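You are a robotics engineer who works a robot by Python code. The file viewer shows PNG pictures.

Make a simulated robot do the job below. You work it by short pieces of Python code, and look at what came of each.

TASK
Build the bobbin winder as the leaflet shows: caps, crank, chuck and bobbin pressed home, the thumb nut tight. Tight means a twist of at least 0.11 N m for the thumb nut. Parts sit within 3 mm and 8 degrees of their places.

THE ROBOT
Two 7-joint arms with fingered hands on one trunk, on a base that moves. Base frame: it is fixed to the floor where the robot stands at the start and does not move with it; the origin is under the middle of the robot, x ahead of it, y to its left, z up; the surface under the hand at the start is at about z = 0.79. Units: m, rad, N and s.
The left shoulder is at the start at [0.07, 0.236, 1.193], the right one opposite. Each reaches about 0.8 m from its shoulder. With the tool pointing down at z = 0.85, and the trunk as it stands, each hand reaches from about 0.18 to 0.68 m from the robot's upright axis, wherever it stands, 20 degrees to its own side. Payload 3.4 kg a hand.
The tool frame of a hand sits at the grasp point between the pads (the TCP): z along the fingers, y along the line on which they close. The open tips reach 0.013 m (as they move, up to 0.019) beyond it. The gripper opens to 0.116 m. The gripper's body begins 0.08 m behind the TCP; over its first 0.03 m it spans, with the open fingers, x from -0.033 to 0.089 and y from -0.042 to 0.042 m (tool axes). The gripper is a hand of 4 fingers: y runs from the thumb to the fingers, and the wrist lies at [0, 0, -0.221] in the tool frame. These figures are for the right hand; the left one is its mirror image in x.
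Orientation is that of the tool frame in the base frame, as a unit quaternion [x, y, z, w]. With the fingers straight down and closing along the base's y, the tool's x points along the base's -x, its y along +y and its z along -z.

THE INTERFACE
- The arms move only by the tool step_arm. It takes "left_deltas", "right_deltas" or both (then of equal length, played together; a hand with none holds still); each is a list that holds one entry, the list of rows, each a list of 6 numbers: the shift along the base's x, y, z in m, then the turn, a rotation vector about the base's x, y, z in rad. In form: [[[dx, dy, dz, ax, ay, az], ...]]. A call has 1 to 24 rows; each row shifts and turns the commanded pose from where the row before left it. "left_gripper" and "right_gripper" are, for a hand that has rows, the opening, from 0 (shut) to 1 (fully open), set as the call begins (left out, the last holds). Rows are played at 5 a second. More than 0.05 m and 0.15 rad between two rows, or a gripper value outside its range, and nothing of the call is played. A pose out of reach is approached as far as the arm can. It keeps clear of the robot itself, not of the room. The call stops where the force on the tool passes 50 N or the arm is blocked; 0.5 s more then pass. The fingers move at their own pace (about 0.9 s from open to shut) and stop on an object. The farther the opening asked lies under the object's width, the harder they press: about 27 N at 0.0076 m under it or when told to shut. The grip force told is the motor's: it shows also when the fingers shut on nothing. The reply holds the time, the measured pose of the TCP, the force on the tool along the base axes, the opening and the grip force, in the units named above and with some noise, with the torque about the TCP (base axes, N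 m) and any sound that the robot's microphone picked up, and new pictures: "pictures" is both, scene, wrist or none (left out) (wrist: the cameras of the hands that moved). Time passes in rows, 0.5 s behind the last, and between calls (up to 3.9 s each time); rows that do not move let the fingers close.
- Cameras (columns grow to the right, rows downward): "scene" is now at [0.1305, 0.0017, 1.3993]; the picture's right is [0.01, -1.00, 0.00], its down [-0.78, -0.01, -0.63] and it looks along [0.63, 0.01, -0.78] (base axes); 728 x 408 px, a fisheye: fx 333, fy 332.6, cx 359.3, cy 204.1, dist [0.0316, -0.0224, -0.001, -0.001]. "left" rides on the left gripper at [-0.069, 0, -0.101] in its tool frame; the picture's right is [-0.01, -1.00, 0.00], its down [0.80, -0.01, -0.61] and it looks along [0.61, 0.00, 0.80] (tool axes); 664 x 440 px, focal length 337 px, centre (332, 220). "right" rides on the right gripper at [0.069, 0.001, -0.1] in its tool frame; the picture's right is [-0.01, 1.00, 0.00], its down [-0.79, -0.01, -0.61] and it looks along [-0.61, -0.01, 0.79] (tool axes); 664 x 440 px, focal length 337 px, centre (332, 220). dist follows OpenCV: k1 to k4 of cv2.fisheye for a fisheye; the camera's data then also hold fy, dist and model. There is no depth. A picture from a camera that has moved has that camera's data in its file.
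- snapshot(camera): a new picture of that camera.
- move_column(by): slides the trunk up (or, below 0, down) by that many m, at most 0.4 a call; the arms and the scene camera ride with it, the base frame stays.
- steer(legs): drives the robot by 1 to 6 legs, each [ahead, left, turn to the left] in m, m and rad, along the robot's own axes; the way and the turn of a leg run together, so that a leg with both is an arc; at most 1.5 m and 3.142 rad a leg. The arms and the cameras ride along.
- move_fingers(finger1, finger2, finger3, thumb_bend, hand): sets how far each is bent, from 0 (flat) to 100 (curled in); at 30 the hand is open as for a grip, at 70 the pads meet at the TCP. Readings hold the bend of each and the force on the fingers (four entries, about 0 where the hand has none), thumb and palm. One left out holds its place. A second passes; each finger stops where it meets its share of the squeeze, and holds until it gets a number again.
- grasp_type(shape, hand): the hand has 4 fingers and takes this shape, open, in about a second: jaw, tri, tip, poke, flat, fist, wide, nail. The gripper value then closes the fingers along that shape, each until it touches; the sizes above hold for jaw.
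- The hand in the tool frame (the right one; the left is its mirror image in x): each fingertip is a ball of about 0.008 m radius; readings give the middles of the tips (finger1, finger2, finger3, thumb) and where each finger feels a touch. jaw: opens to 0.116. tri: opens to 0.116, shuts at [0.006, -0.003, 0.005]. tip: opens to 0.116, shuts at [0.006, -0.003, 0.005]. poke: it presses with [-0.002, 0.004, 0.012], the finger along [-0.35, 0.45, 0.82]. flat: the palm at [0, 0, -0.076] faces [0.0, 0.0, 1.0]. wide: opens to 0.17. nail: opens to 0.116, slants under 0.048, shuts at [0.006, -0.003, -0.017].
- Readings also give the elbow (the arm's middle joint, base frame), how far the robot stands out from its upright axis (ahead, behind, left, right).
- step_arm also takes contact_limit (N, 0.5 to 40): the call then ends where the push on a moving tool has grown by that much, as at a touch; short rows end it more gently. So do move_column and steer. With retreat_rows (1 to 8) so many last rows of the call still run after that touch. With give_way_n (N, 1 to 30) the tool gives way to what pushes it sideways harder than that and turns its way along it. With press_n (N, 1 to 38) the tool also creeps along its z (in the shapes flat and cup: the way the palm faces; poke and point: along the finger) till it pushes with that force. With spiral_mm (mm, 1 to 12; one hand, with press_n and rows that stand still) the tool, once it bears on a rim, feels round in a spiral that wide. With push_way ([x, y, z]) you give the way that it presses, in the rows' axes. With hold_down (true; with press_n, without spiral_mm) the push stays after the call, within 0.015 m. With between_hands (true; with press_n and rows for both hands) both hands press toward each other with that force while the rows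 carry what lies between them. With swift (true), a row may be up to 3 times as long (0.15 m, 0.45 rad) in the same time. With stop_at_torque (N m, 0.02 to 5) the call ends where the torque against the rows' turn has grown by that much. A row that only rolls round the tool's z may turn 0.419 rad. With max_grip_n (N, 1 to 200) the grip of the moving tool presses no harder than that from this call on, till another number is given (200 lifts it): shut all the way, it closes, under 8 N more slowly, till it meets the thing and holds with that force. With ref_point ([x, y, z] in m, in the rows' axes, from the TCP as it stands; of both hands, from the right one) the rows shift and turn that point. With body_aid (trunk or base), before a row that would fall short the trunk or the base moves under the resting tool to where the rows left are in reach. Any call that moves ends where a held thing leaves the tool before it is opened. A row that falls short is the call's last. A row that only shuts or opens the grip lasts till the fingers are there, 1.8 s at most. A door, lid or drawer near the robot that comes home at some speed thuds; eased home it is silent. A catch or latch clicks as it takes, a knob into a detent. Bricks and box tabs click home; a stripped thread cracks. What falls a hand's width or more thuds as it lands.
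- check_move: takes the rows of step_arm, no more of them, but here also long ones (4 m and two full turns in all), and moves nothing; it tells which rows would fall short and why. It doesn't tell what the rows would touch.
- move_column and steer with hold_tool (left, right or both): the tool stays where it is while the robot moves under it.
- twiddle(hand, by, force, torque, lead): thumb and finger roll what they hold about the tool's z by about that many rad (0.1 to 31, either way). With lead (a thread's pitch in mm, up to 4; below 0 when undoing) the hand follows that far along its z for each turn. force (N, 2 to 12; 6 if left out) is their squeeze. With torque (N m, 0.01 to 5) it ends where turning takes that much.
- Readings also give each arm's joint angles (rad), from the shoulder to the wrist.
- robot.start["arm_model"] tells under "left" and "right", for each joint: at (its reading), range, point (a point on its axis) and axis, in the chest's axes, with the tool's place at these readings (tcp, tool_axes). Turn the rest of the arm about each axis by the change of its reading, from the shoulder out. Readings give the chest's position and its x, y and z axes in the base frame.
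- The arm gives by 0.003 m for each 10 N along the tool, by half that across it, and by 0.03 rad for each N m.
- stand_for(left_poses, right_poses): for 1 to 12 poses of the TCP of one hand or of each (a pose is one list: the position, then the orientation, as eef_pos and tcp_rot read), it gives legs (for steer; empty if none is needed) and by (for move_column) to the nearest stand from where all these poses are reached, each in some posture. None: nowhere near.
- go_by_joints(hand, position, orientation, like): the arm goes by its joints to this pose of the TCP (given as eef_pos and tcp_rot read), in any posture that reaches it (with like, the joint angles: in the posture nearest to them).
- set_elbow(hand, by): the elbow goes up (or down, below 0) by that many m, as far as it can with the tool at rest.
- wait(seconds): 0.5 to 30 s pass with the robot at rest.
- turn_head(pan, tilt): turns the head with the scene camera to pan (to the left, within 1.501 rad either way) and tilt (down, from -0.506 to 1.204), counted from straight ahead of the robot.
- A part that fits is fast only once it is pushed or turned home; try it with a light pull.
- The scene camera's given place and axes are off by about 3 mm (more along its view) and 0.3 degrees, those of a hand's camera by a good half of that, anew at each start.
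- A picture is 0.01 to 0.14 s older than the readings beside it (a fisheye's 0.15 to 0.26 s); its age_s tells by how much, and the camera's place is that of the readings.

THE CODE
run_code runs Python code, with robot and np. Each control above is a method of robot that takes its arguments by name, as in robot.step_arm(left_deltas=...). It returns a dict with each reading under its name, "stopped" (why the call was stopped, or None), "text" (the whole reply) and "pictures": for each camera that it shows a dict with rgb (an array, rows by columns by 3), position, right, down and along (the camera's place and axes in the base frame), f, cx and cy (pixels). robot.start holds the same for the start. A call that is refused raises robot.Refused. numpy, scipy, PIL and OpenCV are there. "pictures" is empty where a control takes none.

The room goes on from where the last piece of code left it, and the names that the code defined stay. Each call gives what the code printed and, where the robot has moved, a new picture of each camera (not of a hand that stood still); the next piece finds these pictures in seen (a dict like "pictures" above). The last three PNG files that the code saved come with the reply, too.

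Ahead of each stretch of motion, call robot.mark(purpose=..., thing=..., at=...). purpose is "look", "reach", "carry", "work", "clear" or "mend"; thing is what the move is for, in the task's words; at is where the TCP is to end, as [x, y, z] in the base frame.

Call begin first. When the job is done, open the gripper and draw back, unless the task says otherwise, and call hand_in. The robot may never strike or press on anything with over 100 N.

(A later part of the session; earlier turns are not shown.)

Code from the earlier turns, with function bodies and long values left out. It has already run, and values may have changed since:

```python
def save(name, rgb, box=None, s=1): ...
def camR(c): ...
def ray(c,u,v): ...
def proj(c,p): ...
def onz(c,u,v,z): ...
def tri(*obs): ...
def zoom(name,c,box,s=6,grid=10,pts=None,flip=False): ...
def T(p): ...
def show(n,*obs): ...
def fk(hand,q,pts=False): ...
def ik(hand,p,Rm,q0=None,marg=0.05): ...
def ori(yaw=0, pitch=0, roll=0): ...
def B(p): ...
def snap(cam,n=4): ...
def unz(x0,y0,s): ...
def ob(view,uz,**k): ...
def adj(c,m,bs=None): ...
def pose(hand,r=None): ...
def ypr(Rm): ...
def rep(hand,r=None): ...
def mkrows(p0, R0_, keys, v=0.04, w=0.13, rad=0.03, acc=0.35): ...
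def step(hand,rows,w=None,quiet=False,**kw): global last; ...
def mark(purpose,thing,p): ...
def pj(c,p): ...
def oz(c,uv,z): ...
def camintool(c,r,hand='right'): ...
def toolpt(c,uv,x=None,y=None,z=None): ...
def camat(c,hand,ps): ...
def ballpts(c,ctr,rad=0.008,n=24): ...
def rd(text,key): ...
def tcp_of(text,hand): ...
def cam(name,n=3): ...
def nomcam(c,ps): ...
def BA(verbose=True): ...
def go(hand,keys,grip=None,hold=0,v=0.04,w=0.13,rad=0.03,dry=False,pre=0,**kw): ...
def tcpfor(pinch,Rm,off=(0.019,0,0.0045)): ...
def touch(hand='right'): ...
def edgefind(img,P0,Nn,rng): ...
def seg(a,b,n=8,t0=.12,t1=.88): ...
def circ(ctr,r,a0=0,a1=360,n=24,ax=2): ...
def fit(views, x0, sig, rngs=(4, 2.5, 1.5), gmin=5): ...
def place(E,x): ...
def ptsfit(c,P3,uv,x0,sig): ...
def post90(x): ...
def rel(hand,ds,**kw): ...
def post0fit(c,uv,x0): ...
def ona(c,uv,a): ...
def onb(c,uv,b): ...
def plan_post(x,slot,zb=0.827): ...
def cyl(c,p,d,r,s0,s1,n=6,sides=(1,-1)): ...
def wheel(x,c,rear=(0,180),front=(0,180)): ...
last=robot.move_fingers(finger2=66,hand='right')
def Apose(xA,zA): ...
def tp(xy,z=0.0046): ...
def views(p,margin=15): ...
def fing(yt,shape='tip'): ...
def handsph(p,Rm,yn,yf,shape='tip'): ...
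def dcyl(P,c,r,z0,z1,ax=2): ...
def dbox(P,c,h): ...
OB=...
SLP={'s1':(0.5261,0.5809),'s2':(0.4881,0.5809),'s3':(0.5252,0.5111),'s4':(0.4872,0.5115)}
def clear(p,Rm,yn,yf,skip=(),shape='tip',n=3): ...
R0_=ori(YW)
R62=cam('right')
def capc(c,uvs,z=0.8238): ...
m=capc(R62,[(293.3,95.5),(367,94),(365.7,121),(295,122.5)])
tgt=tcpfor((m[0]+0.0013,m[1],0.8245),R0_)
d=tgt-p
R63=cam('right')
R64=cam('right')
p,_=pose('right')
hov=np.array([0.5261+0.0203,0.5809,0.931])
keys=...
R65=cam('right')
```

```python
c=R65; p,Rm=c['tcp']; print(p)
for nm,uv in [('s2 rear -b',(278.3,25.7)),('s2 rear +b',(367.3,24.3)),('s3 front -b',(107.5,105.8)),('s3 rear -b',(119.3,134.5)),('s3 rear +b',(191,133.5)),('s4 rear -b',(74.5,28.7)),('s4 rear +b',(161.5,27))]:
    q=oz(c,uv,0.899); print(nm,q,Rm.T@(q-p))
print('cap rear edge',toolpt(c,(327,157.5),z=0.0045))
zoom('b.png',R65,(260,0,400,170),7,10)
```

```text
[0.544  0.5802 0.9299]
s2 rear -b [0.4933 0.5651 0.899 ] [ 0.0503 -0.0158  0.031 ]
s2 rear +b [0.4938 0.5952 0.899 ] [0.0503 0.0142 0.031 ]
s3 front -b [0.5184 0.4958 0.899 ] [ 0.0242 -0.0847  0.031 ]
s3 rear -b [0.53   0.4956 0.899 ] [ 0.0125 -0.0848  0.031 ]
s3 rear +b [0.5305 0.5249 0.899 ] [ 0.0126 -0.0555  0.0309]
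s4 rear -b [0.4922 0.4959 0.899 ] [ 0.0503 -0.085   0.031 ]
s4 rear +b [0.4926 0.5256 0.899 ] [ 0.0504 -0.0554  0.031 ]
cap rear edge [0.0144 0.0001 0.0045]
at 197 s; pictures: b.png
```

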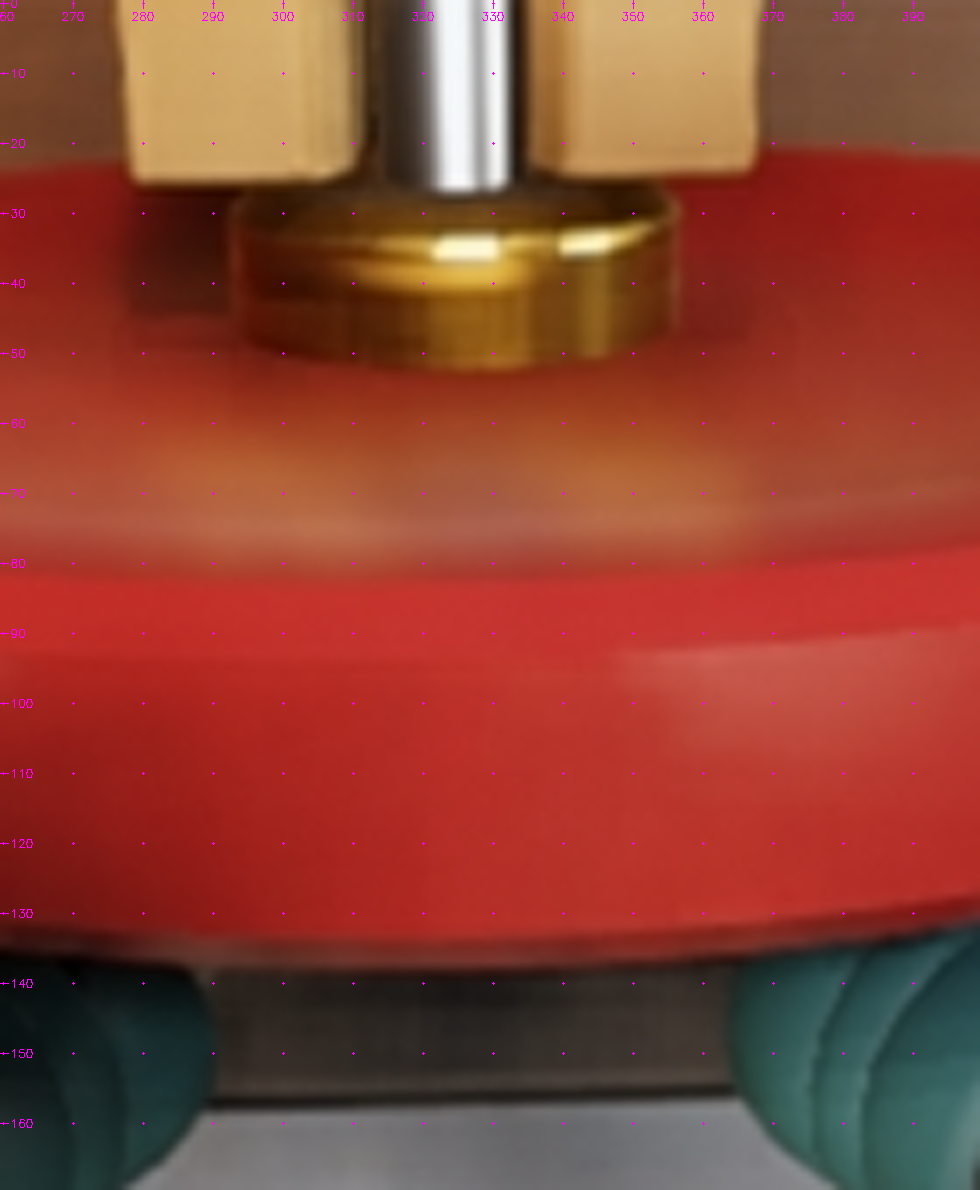

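```python
rel('right',[[0.0009,-0.0003,-0.003]]*2+[[0,0,-0.003]]*2+[[0,0,-0.002]]*6,contact_limit=4)
touch()
R66=cam('right'); zoom('b.png',R66,(60,0,460,220),3,20)
```

```text
t=198.8 right p=[0.5485 0.5805 0.9133] ypr=[-0.9  0.  -0.1] F=[-0.9 -0.1 -0.3] Tq=[0.02 0.01 0.01] w=0.0165 g=16.1 ff=[16.1, 0.1, 0.0, 0.0, 16.1, 0.0] stop=stopped in row 9 (right hand): the force on the tool changed by as much as was asked; the commanded pose now lies on the row's line, as far along as the tool got ["right joints allow a turn about the tool's z of: [0.349, -5.585]", 'heard: snap', "stopped in row 9 (right hand): the force on the tool changed by as much as was asked; the commanded pose now lies on the row's line, as far along as the tool got"]
[[0.0192, 0.0198, 0.0047], [-0.0191, 0.0048, 0.0041], [-0.0191, -0.0046, 0.0034], [0.0196, -0.0199, 0.0043]] ['right_touch: [[0.0186, 0.0146, 0.0039], -, -, [0.0181, -0.0149, 0.004]]']
at 199 s; pictures: scene, right, b.png
```

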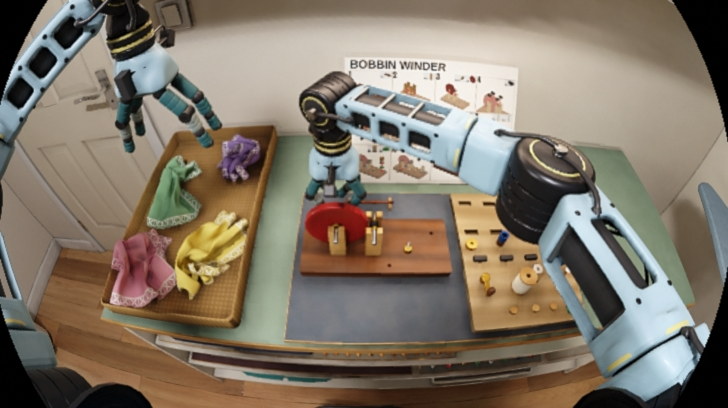

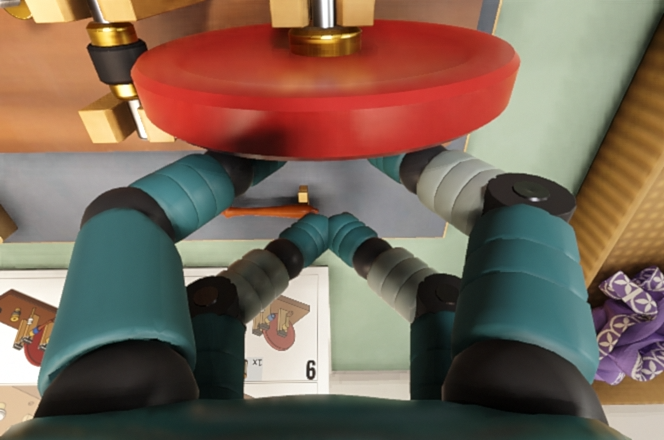

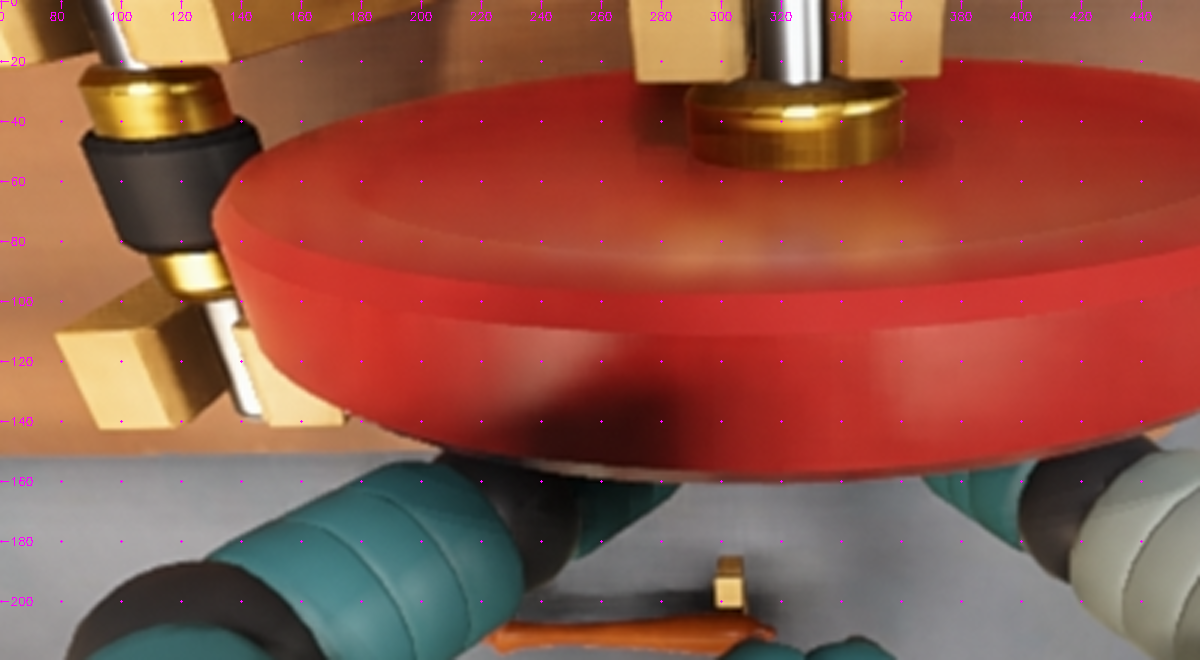

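```python
mark('work','cap',(0.5464,0.5805,0.911))
rel('right',[[0,0,-0.0015]]*6,contact_limit=12); touch()
R67=cam('right')
rel('right',[[0,0,0.001]]*6+[[0,0,0]]*3,contact_limit=None) if False else None
c=R67; p,Rm=c['tcp']
zoom('b.png',R67,(60,0,460,220),3,20)
```

```text
t=200.5 right p=[0.5485 0.5799 0.9134] ypr=[-0.8 -0.1 -0.1] F=[-0.7  1.2  4.4] Tq=[-0.03  0.07  0.02] w=0.0172 g=15.9 ff=[17.6, 0.0, 0.1, 0.0, 17.2, 0.0] stop=stopped in row 6 (right hand): the force on the tool changed by as much as was asked; the commanded pose now lies on the row's line, as far along as the tool got ["right joints allow a turn about the tool's z of: [0.349, -5.585]", "stopped in row 6 (right hand): the force on the tool changed by as much as was asked; the commanded pose now lies on the row's line, as far along as the tool got"]
[[0.0192, 0.0198, 0.0047], [-0.0191, 0.0048, 0.0041], [-0.0191, -0.0046, 0.0034], [0.0196, -0.0199, 0.0043]] ['right_touch: [[0.0194, 0.0151, 0.0041], -, -, [0.0191, -0.0148, 0.0039]]']
at 201 s; pictures: scene, b.png
```

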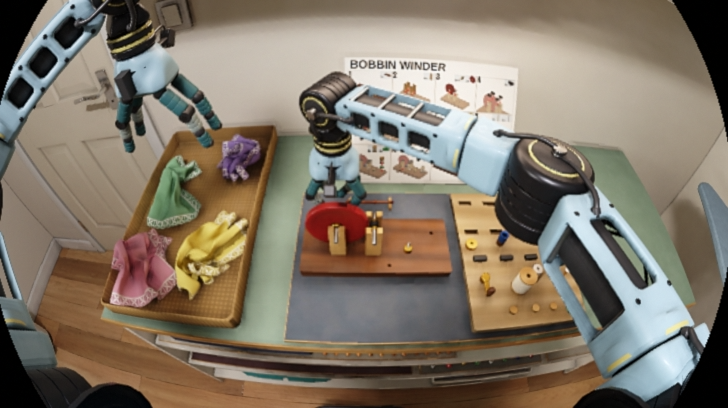

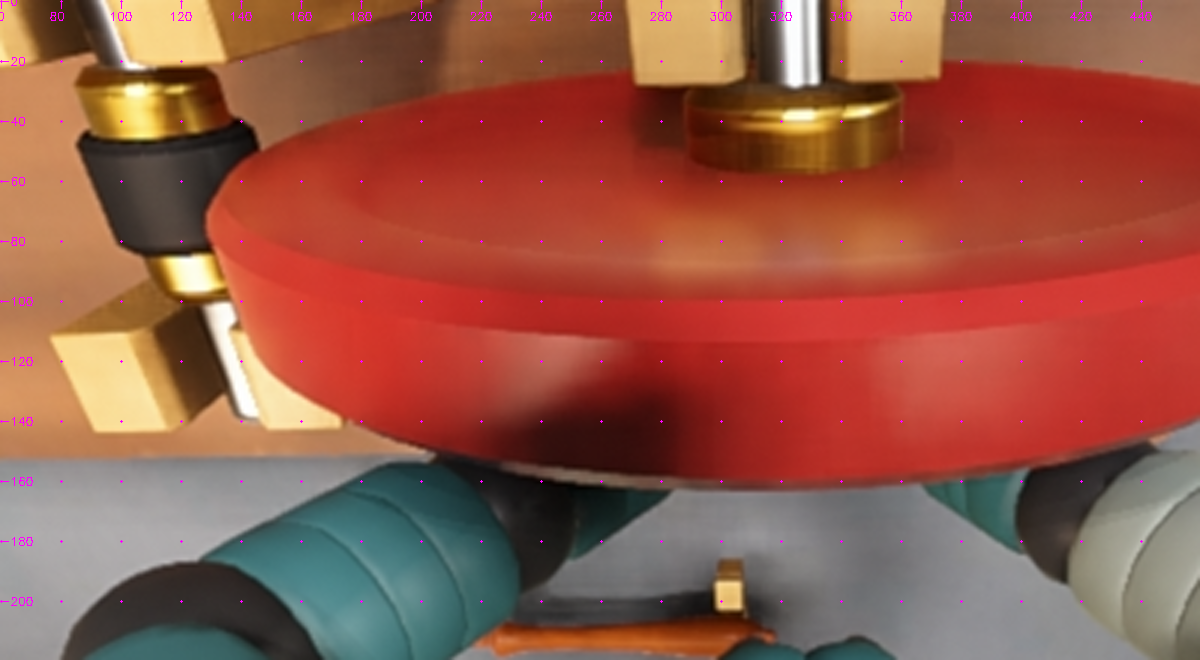

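```python
rel('right',[[0,0,0.001]]*5+[[0,0,0]]*3,contact_limit=8); touch(); print(last.get('right_mean force'))
R68=cam('right')
zoom('b.png',R68,(60,0,460,220),3,20)
```

```text
t=202.3 right p=[0.5475 0.5797 0.9148] ypr=[-0.8  0.2 -0.1] F=[-0.1  0.6 -1.6] Tq=[-0.01 -0.03  0.03] w=0.0172 g=16.7 ff=[16.9, 0.1, 0.0, 0.0, 16.9, 0.0] stop=None ["right joints allow a turn about the tool's z of: [0.349, -5.585]"]
[[0.0192, 0.0198, 0.0047], [-0.0191, 0.0048, 0.0041], [-0.0191, -0.0046, 0.0034], [0.0196, -0.0199, 0.0043]] ['right_touch: [[0.019, 0.0147, 0.0044], -, -, [0.0196, -0.0152, 0.0045]]']
[-0.32, -0.15, -0.77]
at 202 s; pictures: scene, b.png
```

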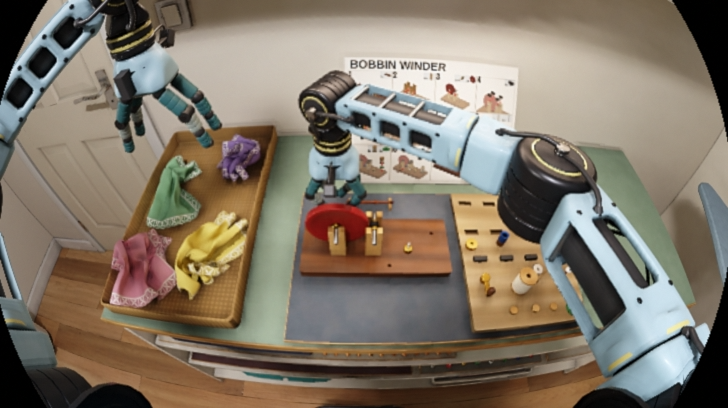

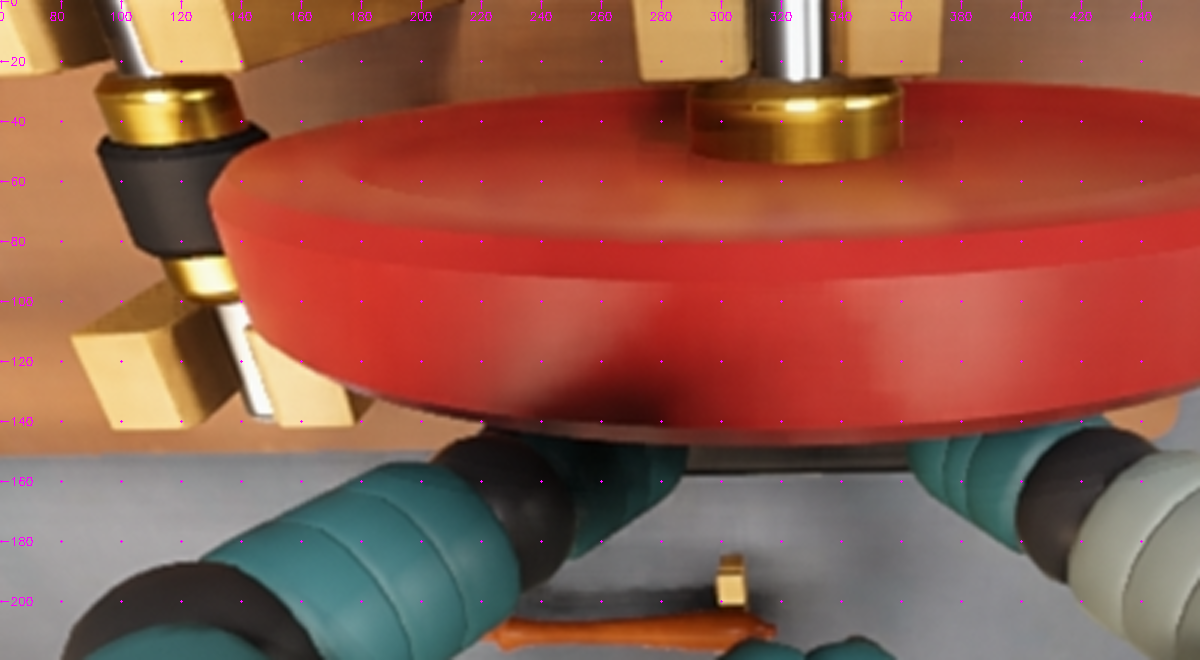

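```python
rel('right',[[0,0,-0.0015]]*6,contact_limit=6); touch()
R69=cam('right')
zoom('b.png',R69,(60,0,460,220),3,20)
```

```text
t=204.2 right p=[0.5486 0.5805 0.9123] ypr=[-0.8  0.1  0. ] F=[-0.5 -0.4  1.9] Tq=[-0.01  0.02  0.03] w=0.0174 g=16.2 ff=[17.3, 0.0, 0.1, 0.0, 17.3, 0.1] stop=stopped in row 6 (right hand): the force on the tool changed by as much as was asked; the commanded pose now lies on the row's line, as far along as the tool got ["right joints allow a turn about the tool's z of: [0.349, -5.585]", "stopped in row 6 (right hand): the force on the tool changed by as much as was asked; the commanded pose now lies on the row's line, as far along as the tool got"]
[[0.0192, 0.0198, 0.0047], [-0.0191, 0.0048, 0.0041], [-0.0191, -0.0046, 0.0034], [0.0196, -0.0199, 0.0043]] ['right_touch: [[0.019, 0.0149, 0.0041], -, -, [0.0194, -0.0152, 0.0038]]']
at 204 s; pictures: scene, b.png
```

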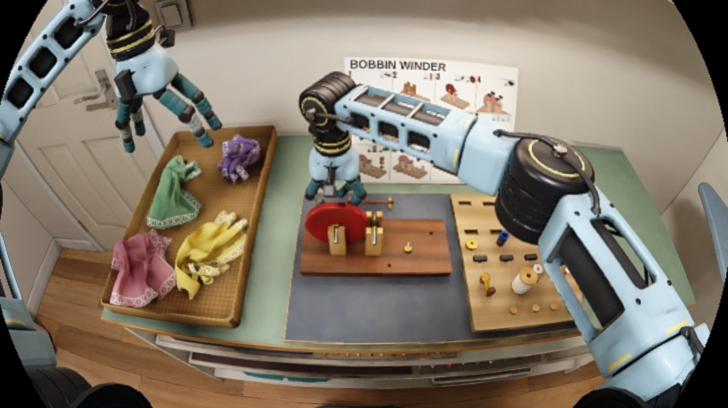

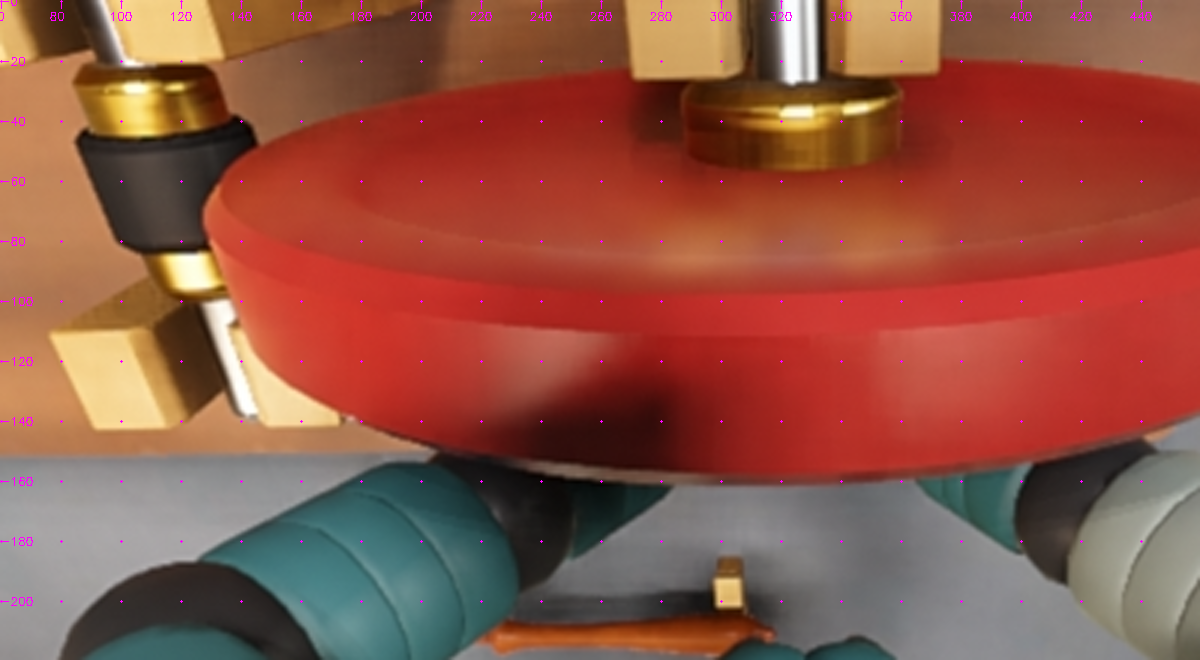

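```python
def short(hand='right'):
    p,Rm=pose(hand); ex=[l for l in last['text'].split('\n') if l.startswith('heard')]
    print(f"t={last['clock']} p={p} ypr={np.round(ypr(Rm),1)} F={np.round(T(last[hand+'_ft_force']),1)} w={last[hand+'_gripper_width']} ff={last[hand+'_finger forces']} stop={(last['stopped'] or '')[:60]}",ex)
def rep(hand,r=None):
    r=r or last; p,Rm=pose(hand,r)
    ex=[l for l in r['text'].split('\n') if not l.startswith(('left_','right_','clock','trunk','robot x','stands','chest','head ','at ','stopped','right joints','left joints'))]
    print(f"t={r['clock']} {hand} p={p} ypr={np.round(ypr(Rm),1)} F={np.round(T(r[hand+'_ft_force']),1)} Tq={np.round(T(r[hand+'_torque']),2)} w={r[hand+'_gripper_width']} g={r[hand+'_gripper_force']} ff={r[hand+'_finger forces']} stop={(r['stopped'] or '')[:90]}",ex)
p,_=pose('right')
mark('clear','cap',(0.555,0.57,0.95))
step('right',np.zeros((1,6)),0.037)
hov=tcpfor((0.4693,0.170,0.8245+0.035),R0_)
print(clear(hov-[0,0,0.035],R0_,0.0265,0.0265,skip=['cap3']))
mark('reach','cap',hov-[0,0,0.035])
keys=[((0.552,p[1],0.945),R0_,0.025),((0.555,0.46,0.955),R0_),((0.495,0.19,0.915),R0_),((hov[0],hov[1],0.89),R0_),(hov,R0_,0.02)]
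go('right',keys,grip=0.037,hold=1)
R70=cam('right')
zoom('b.png',R70,(230,40,430,200),6,10)
```

```text
t=205.5 right p=[0.5491 0.581  0.9122] ypr=[-0.8  0.1  0. ] F=[ 0.8 -0.2 -0.7] Tq=[-0.01  0.02  0.  ] w=0.0375 g=0.1 ff=[0.0, 0.1, 0.0, 0.0, 0.1, 0.0] stop= []
[(2.5, 'chuck', 'far+'), (7.8, 'cap4', 'near-'), (9.2, 'cap2', 'near+')]
t=209.7 right p=[0.4871 0.168  0.8622] ypr=[-0.7 -0.  -0. ] F=[ 0.3 -0.3  0.5] Tq=[-0.    0.03 -0.01] w=0.0378 g=0.0 ff=[0.1, 0.1, 0.1, 0.0, 0.0, 0.0] stop= []
at 210 s; pictures: scene, right, b.png
```

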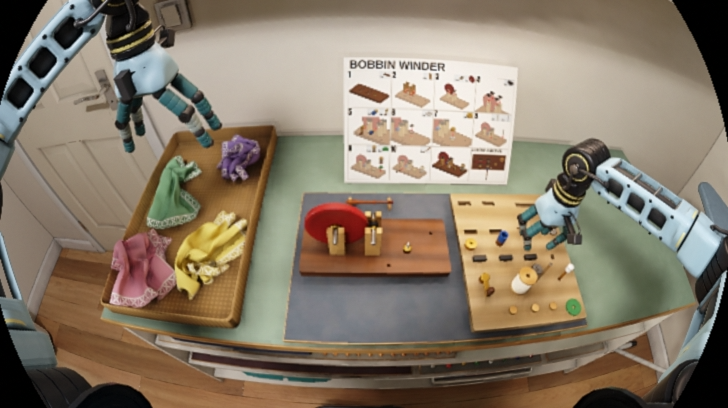

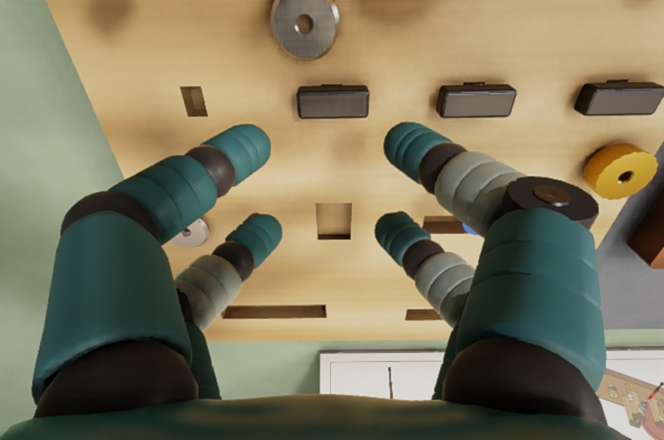

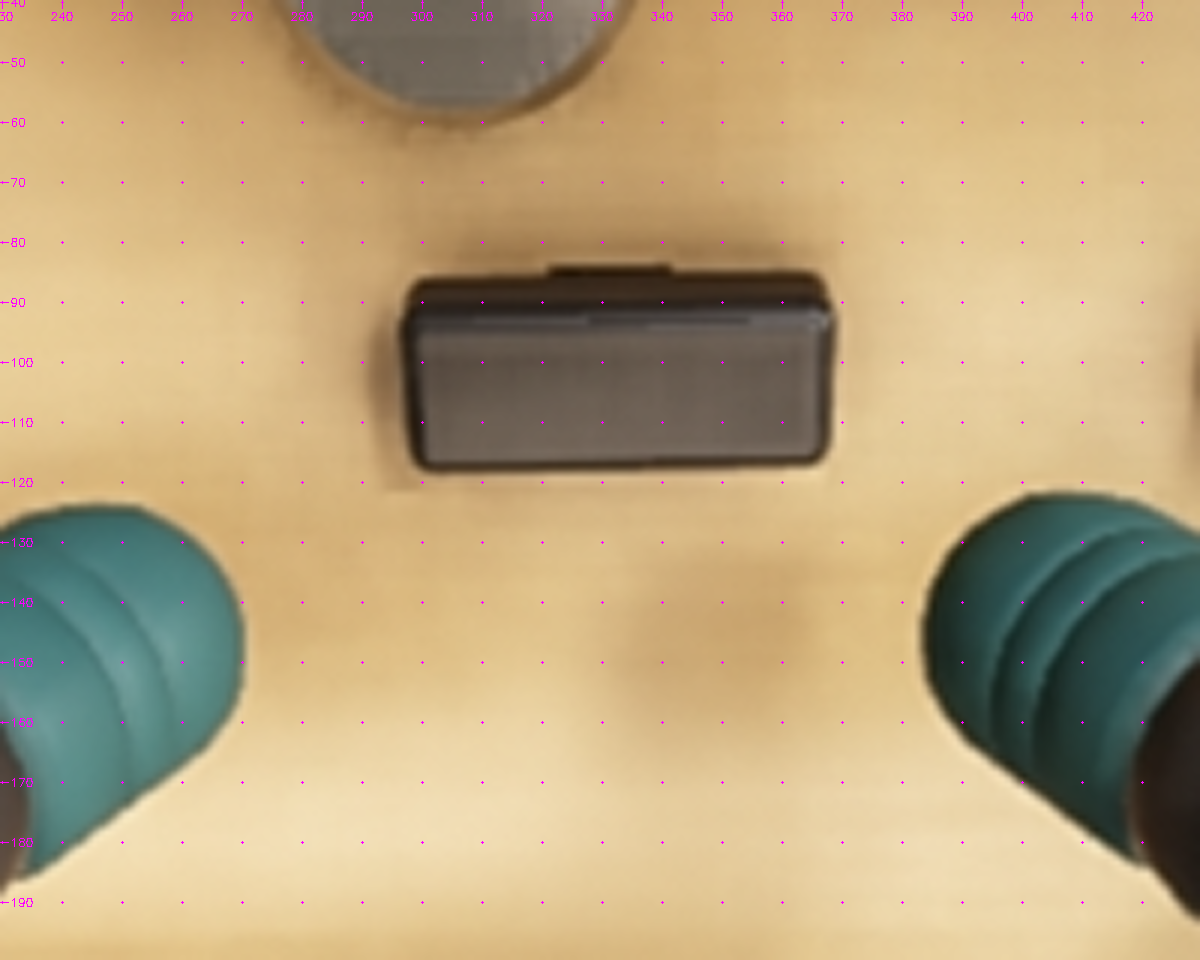

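```python
m=capc(R70,[(296.5,92),(368.7,90.7),(367.3,116.8),(298.5,118.3)])
p,_=R70['tcp']; tgt=tcpfor((m[0]+0.0016,m[1]-0.0003,0.8245),R0_); d=tgt-p; print(d)
rel('right',[[d[0]/3,d[1]/3,-0.009]]*3+[[0,0,-0.002]]*5,contact_limit=2.5)
if last['stopped'] and pose('right')[0][2]<0.8315:
    step('right',np.zeros((5,6)),0.0,max_grip_n=16); touch()
R71=cam('right'); zoom('b.png',R71,(230,80,430,220),6,10)
```

```text
corners [[0.4607, 0.1562, 0.8238], [0.461, 0.1849, 0.8238], [0.4715, 0.1848, 0.8238], [0.4715, 0.156, 0.8238]] centre [0.4662 0.1705 0.8238] tool [0.0209 0.0023 0.0384]
[-0.0003  0.002  -0.0332]
t=212.4 right p=[0.4886 0.1701 0.8295] ypr=[-0.7 -0.  -0. ] F=[-0.5 -0.2  0.7] Tq=[-0.01 -0.01  0.01] w=0.0383 g=0.1 ff=[0.0, 0.1, 0.0, 0.0, 0.0, 0.0] stop=stopped in row 8 (right hand): the force on the tool changed by as much as was asked; the  []
t=214.4 right p=[0.4884 0.1702 0.8297] ypr=[-0.7 -0.  -0. ] F=[0.3 0.2 0.5] Tq=[-0.03 -0.01  0.  ] w=0.0204 g=0.1 ff=[0.1, 0.1, 1.1, 0.0, 0.0, 0.0] stop= []
[[0.0184, 0.0235, 0.0062], [-0.0193, 0.0075, 0.0037], [-0.0189, -0.0083, 0.0039], [0.019, -0.0216, 0.0038]] ['right_touch: [-, -, [-0.0193, -0.0071, 0.012], -]']
at 214 s; pictures: scene, right, b.png
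```

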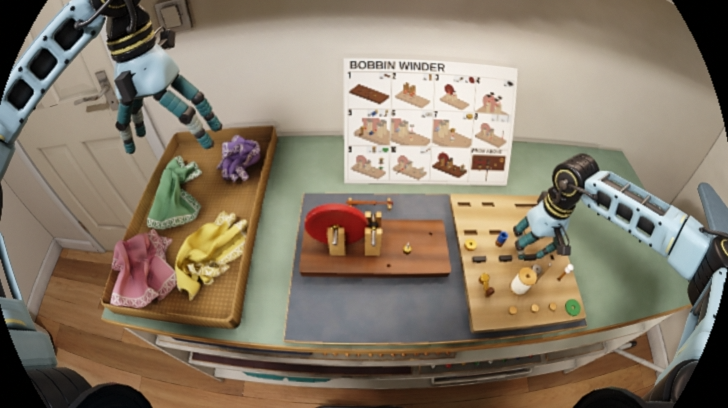

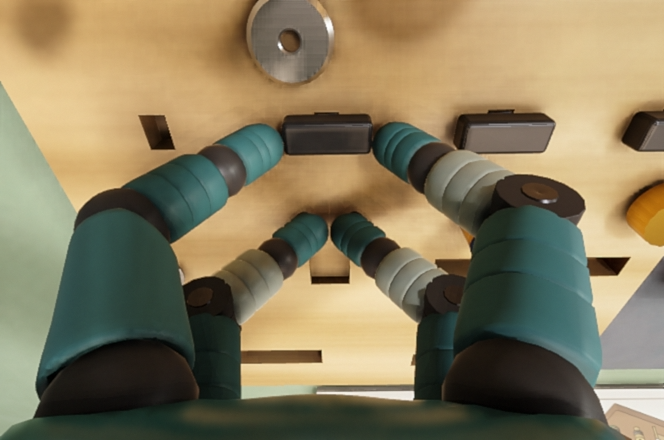

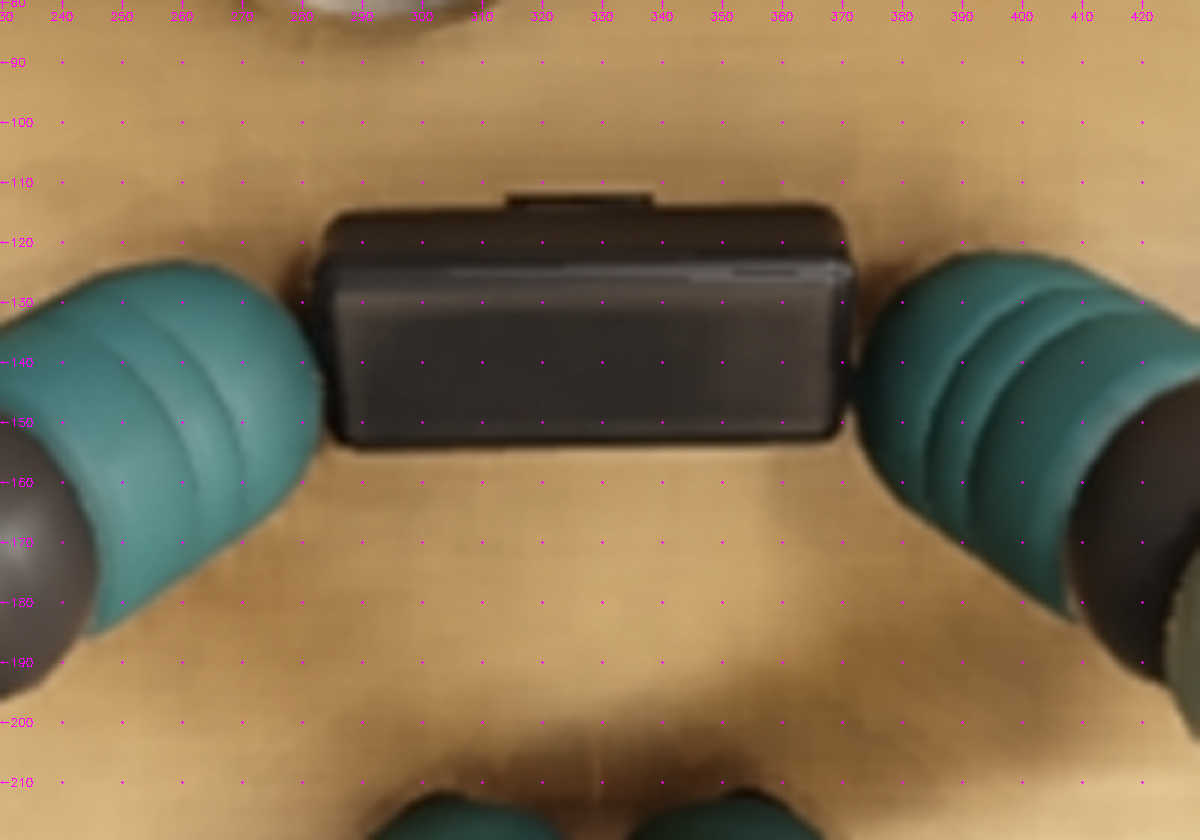

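```python
rel('right',[[0,0,0.0006]]+[[0,0,0]]*3); touch()
```

```text
t=215.4 right p=[0.4884 0.1702 0.8297] ypr=[-0.7 -0.  -0. ] F=[0.8 1.3 0.6] Tq=[-0.    0.01 -0.02] w=0.0175 g=16.3 ff=[14.6, 0.0, 0.0, 0.0, 14.6, 0.0] stop= []
[[0.0189, 0.0202, 0.0046], [-0.0183, 0.0058, 0.0038], [-0.0187, -0.0054, 0.0033], [0.0193, -0.0196, 0.0042]] ['right_touch: [[0.0188, 0.0145, 0.0041], -, -, [0.0195, -0.015, 0.0038]]']
at 215 s; pictures: scene, right
```

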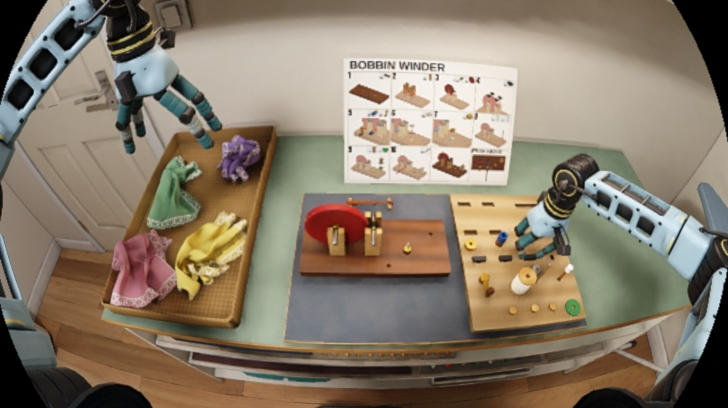

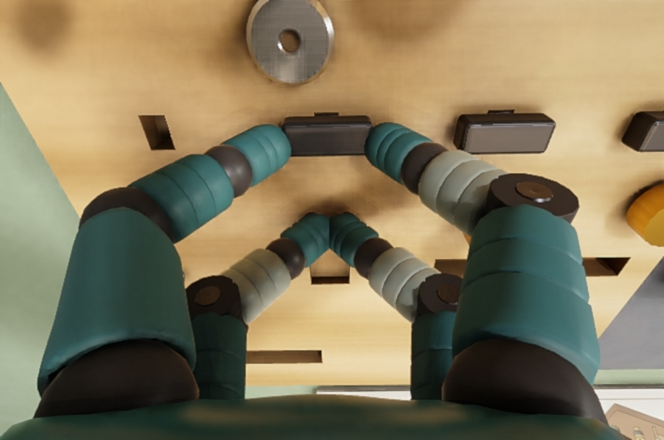

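```python
p,_=pose('right')
hov=np.array([0.5252+0.0215,0.5113,0.934])
mark('carry','cap',hov-[0,0,0.021])
keys=[((p[0],p[1],0.85),None,0.012),((0.495,0.18,0.905),R0_),((0.548,0.42,0.955),R0_),((0.549,0.505,0.95),R0_),(hov,R0_,0.015)]
go('right',keys,hold=1); touch()
R72=cam('right')
zoom('b.png',R72,(250,0,410,170),7,10)
```

```text
t=220.0 right p=[0.5467 0.5142 0.9327] ypr=[-0.7 -0.  -0. ] F=[0.1 0.6 1. ] Tq=[0.02 0.01 0.  ] w=0.0175 g=16.0 ff=[14.6, 0.0, 0.1, 0.1, 14.6, 0.1] stop= []
[[0.0189, 0.0202, 0.0046], [-0.0183, 0.0058, 0.0038], [-0.0187, -0.0054, 0.0033], [0.0193, -0.0196, 0.0042]] ['right_touch: [[0.0186, 0.0147, 0.0031], -, -, [0.0192, -0.0161, 0.0042]]']
at 220 s; pictures: scene, right, b.png
```

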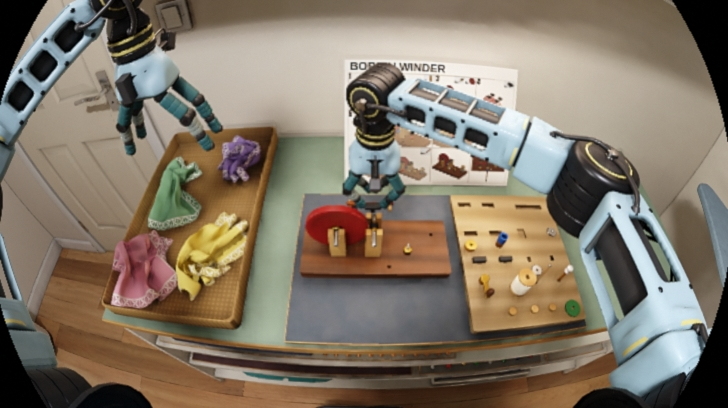

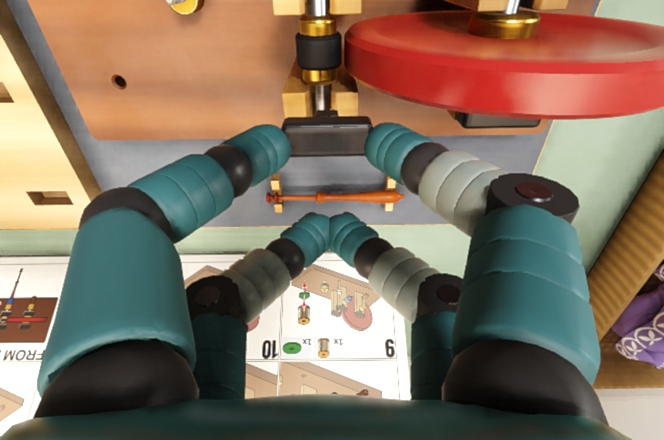

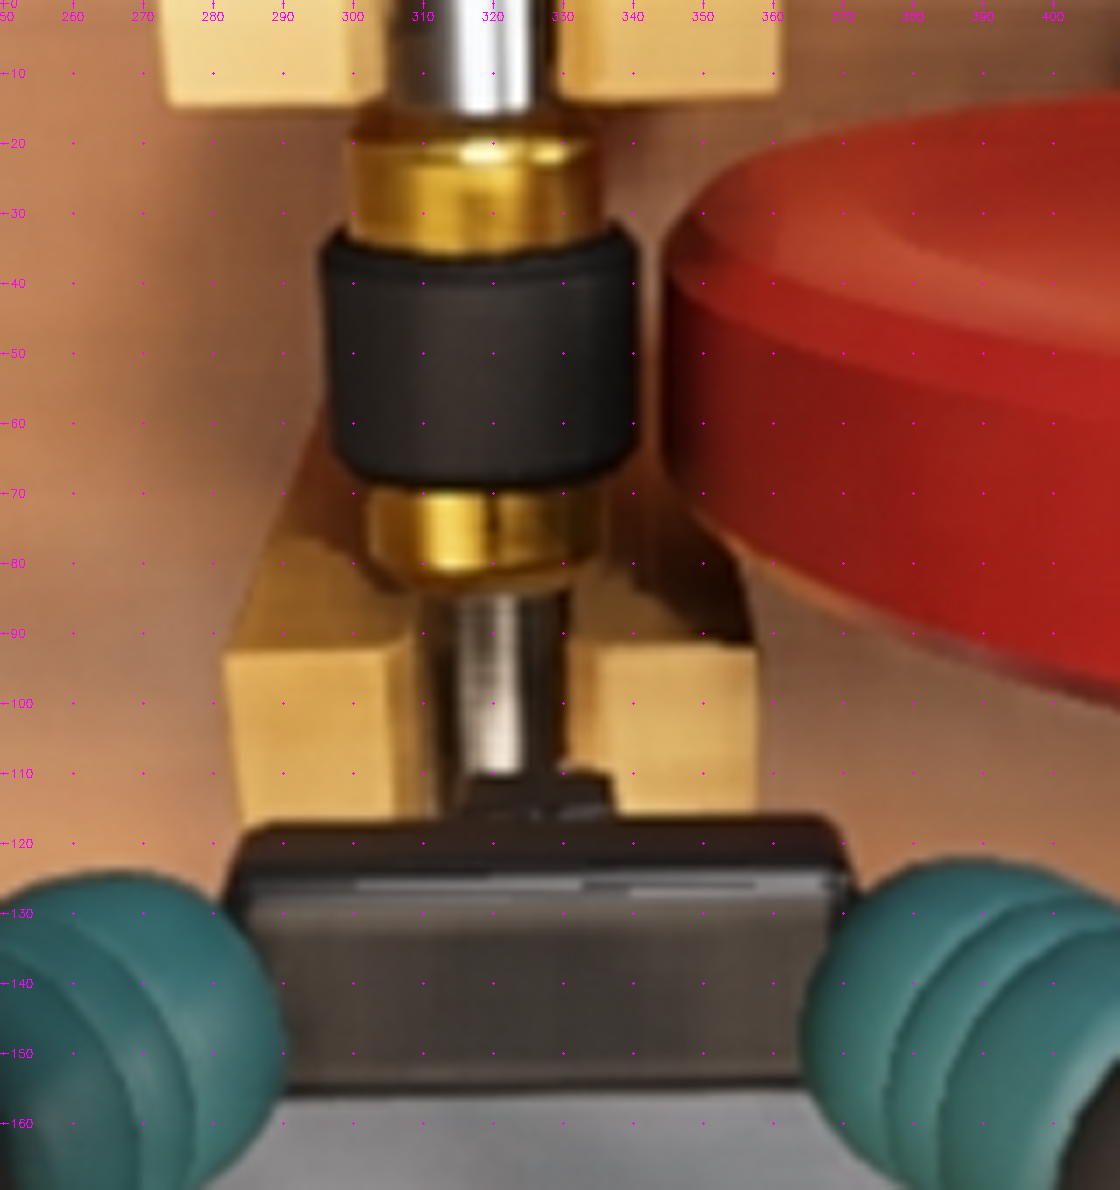

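```python
c=R72; p,Rm=c['tcp']; print(p)
for nm,uv in [('s3 front -b',(281.5,92.7)),('s3 front +b',(357.7,91.5)),('s4 rear -b',(273.3,14.8)),('s4 rear +b',(361,13))]:
    q=oz(c,uv,0.899); print(nm,q,Rm.T@(q-p))
print('cap rear edge',toolpt(c,(327,156),z=0.0055),'front low',toolpt(c,(327,116.3),z=0.0135),'ends',toolpt(c,(281.2,127),z=0.006),toolpt(c,(372,127),z=0.006),'tongue',toolpt(c,(326.5,110),x=0.0265))
zoom('b.png',R72,(430,80,570,150),8,10)
for uv in [(464,127),(537,126)]: print(oz(c,uv,0.908))
```

```text
[0.5467 0.5142 0.9327]
s3 front -b [0.5191 0.4971 0.899 ] [ 0.0274 -0.0174  0.0337]
s3 front +b [0.5194 0.5265 0.899 ] [0.0275 0.0119 0.0337]
s4 rear -b [0.4933 0.4973 0.899 ] [ 0.0532 -0.0175  0.0337]
s4 rear +b [0.4935 0.527  0.899 ] [0.0534 0.0122 0.0337]
cap rear edge [0.0145 0.0001 0.0055] front low [0.0254 0.0003 0.0135] ends [ 0.0248 -0.0145  0.006 ] [0.0244 0.015  0.006 ] tongue [0.0265 0.0001 0.0165]
[0.531  0.5668 0.908 ]
[0.5313 0.5946 0.908 ]
at 220 s; pictures: b.png
```

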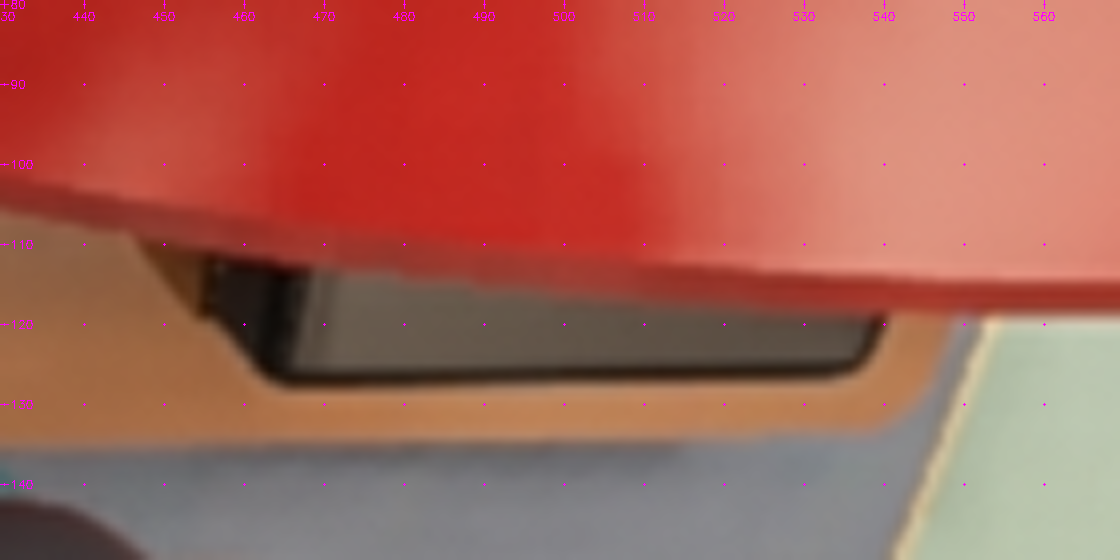

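```python
mark('work','cap',(0.5455,0.5112,0.913))
rel('right',[[-0.0005,-0.0015,-0.003]]*2+[[0,0,-0.003]]*3+[[0,0,-0.002]]*7,contact_limit=7)
touch()
R73=cam('right'); zoom('b.png',R73,(250,0,410,170),7,10)
```

```text
t=222.8 right p=[0.5451 0.5096 0.9127] ypr=[-0.7 -0.1 -0. ] F=[1.  0.7 3.3] Tq=[ 0.03  0.07 -0.01] w=0.0175 g=16.9 ff=[15.7, 0.1, 0.0, 0.1, 15.5, 0.1] stop=stopped in row 12 (right hand): the force on the tool changed by as much as was asked; the ['heard: snap']
[[0.0189, 0.0202, 0.0046], [-0.0183, 0.0058, 0.0038], [-0.0187, -0.0054, 0.0033], [0.0193, -0.0196, 0.0042]] ['right_touch: [[0.0199, 0.015, 0.0037], -, -, [0.0191, -0.0145, 0.0041]]']
at 223 s; pictures: scene, right, b.png
```

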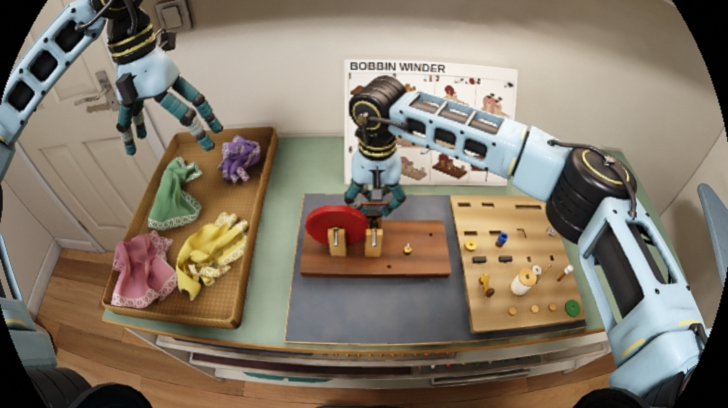

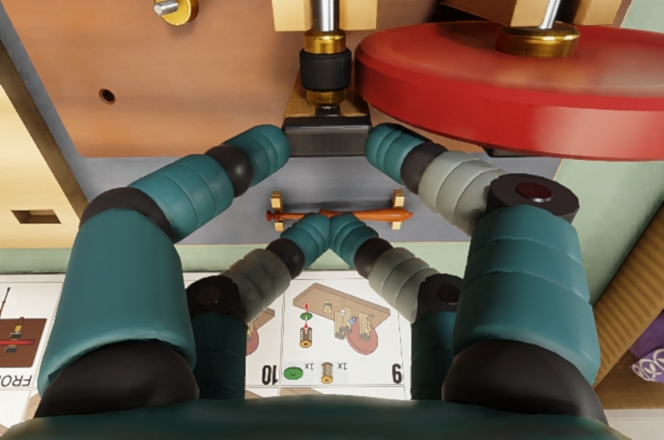

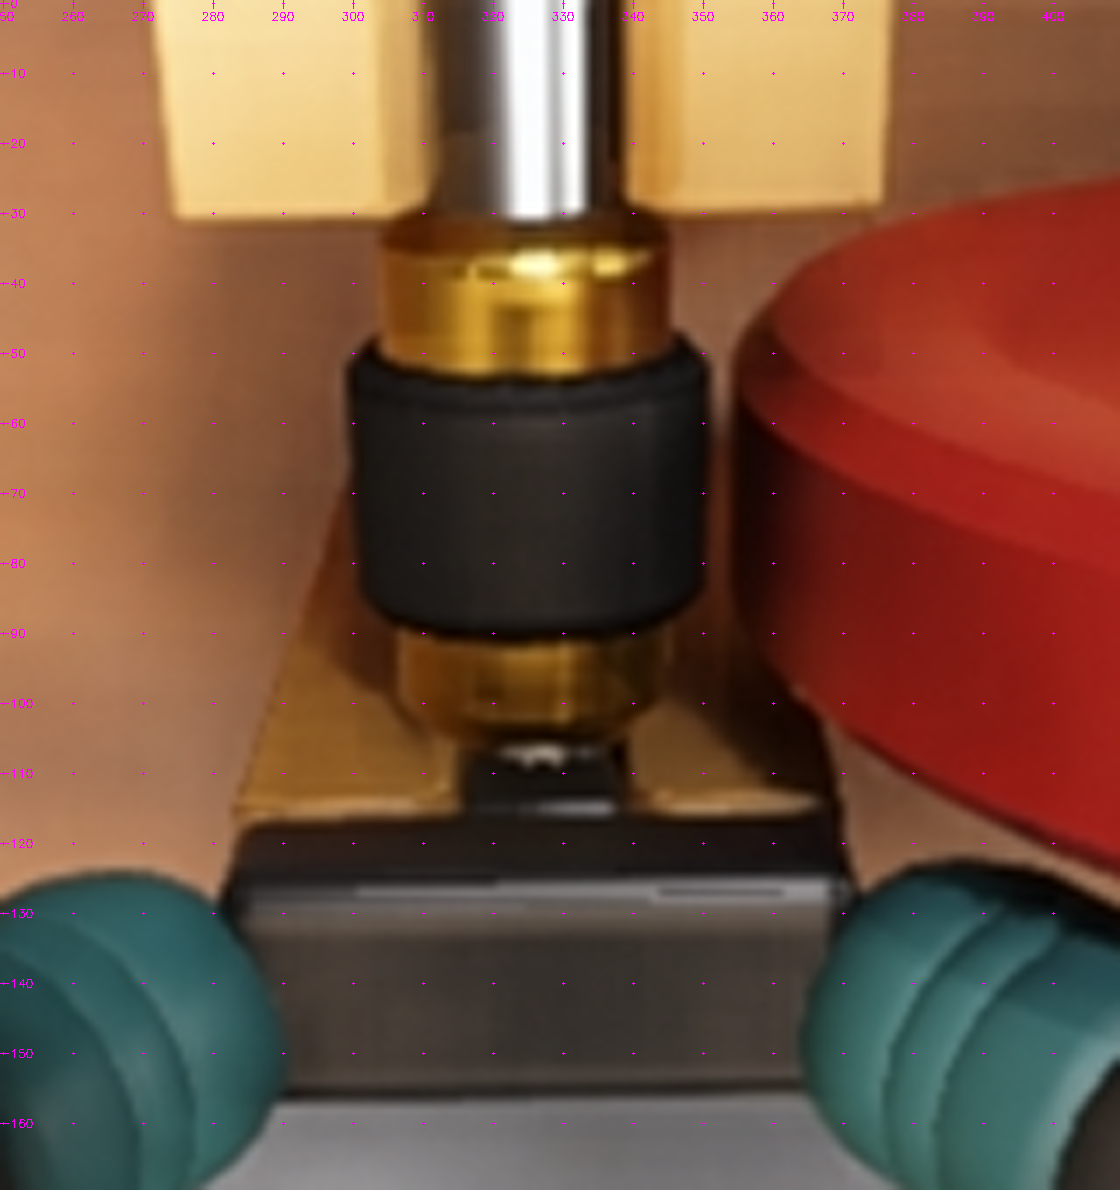

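```python
OB.pop('cap4');OB.pop('cap3')
for k in ('s1','s3'): OB[k]=(dbox,((*SLP[k],0.865),(0.006,0.015,0.044)))
p,_=pose('right')
mark('clear','cap',(0.55,0.50,0.95))
step('right',np.zeros((1,6)),0.037)
FAR=(-0.019,0,0.0045)
hov=tcpfor((0.4685,0.2305,0.8245+0.04),R0_,FAR)
for dz in (0,0.02,0.04): print(clear(hov-[0,0,dz],R0_,0.0265,0.0265,skip=['cap2']))
mark('reach','cap',hov-[0,0,0.04])
keys=[((0.549,p[1]-0.002,0.945),R0_,0.025),((0.545,0.43,0.955),R0_),((0.465,0.245,0.925),R0_),((hov[0]+0.002,hov[1],0.895),R0_),(hov+[0.001,0,0],R0_,0.02)]
go('right',keys,grip=0.037,hold=1)
R74=cam('right')
zoom('b.png',R74,(230,120,430,280),6,10)
```

```text
t=224.1 right p=[0.5448 0.5087 0.9112] ypr=[-0.7 -0.  -0. ] F=[-0.1 -0.1  0. ] Tq=[-0.02  0.    0.  ] w=0.0371 g=0.0 ff=[0.0, 0.1, 0.0, 0.0, 0.0, 0.1] stop= []
[(3.7, 'spool', 'near-'), (10.8, 'pin', 'near-'), (31.8, 'chuck', 'far+')]
[(3.7, 'spool', 'near-'), (4.3, 'pin', 'near-'), (19.0, 'cap1', 'far+')]
[(3.7, 'spool', 'near-'), (4.3, 'pin', 'near-'), (8.5, 'cap1', 'far+')]
t=227.7 right p=[0.4507 0.2318 0.8696] ypr=[-0.7 -0.  -0. ] F=[0.1 0.4 0.1] Tq=[ 0.01  0.04 -0.03] w=0.0371 g=0.0 ff=[0.0, 0.1, 0.0, 0.0, 0.0, 0.0] stop= []
at 228 s; pictures: scene, right, b.png
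```

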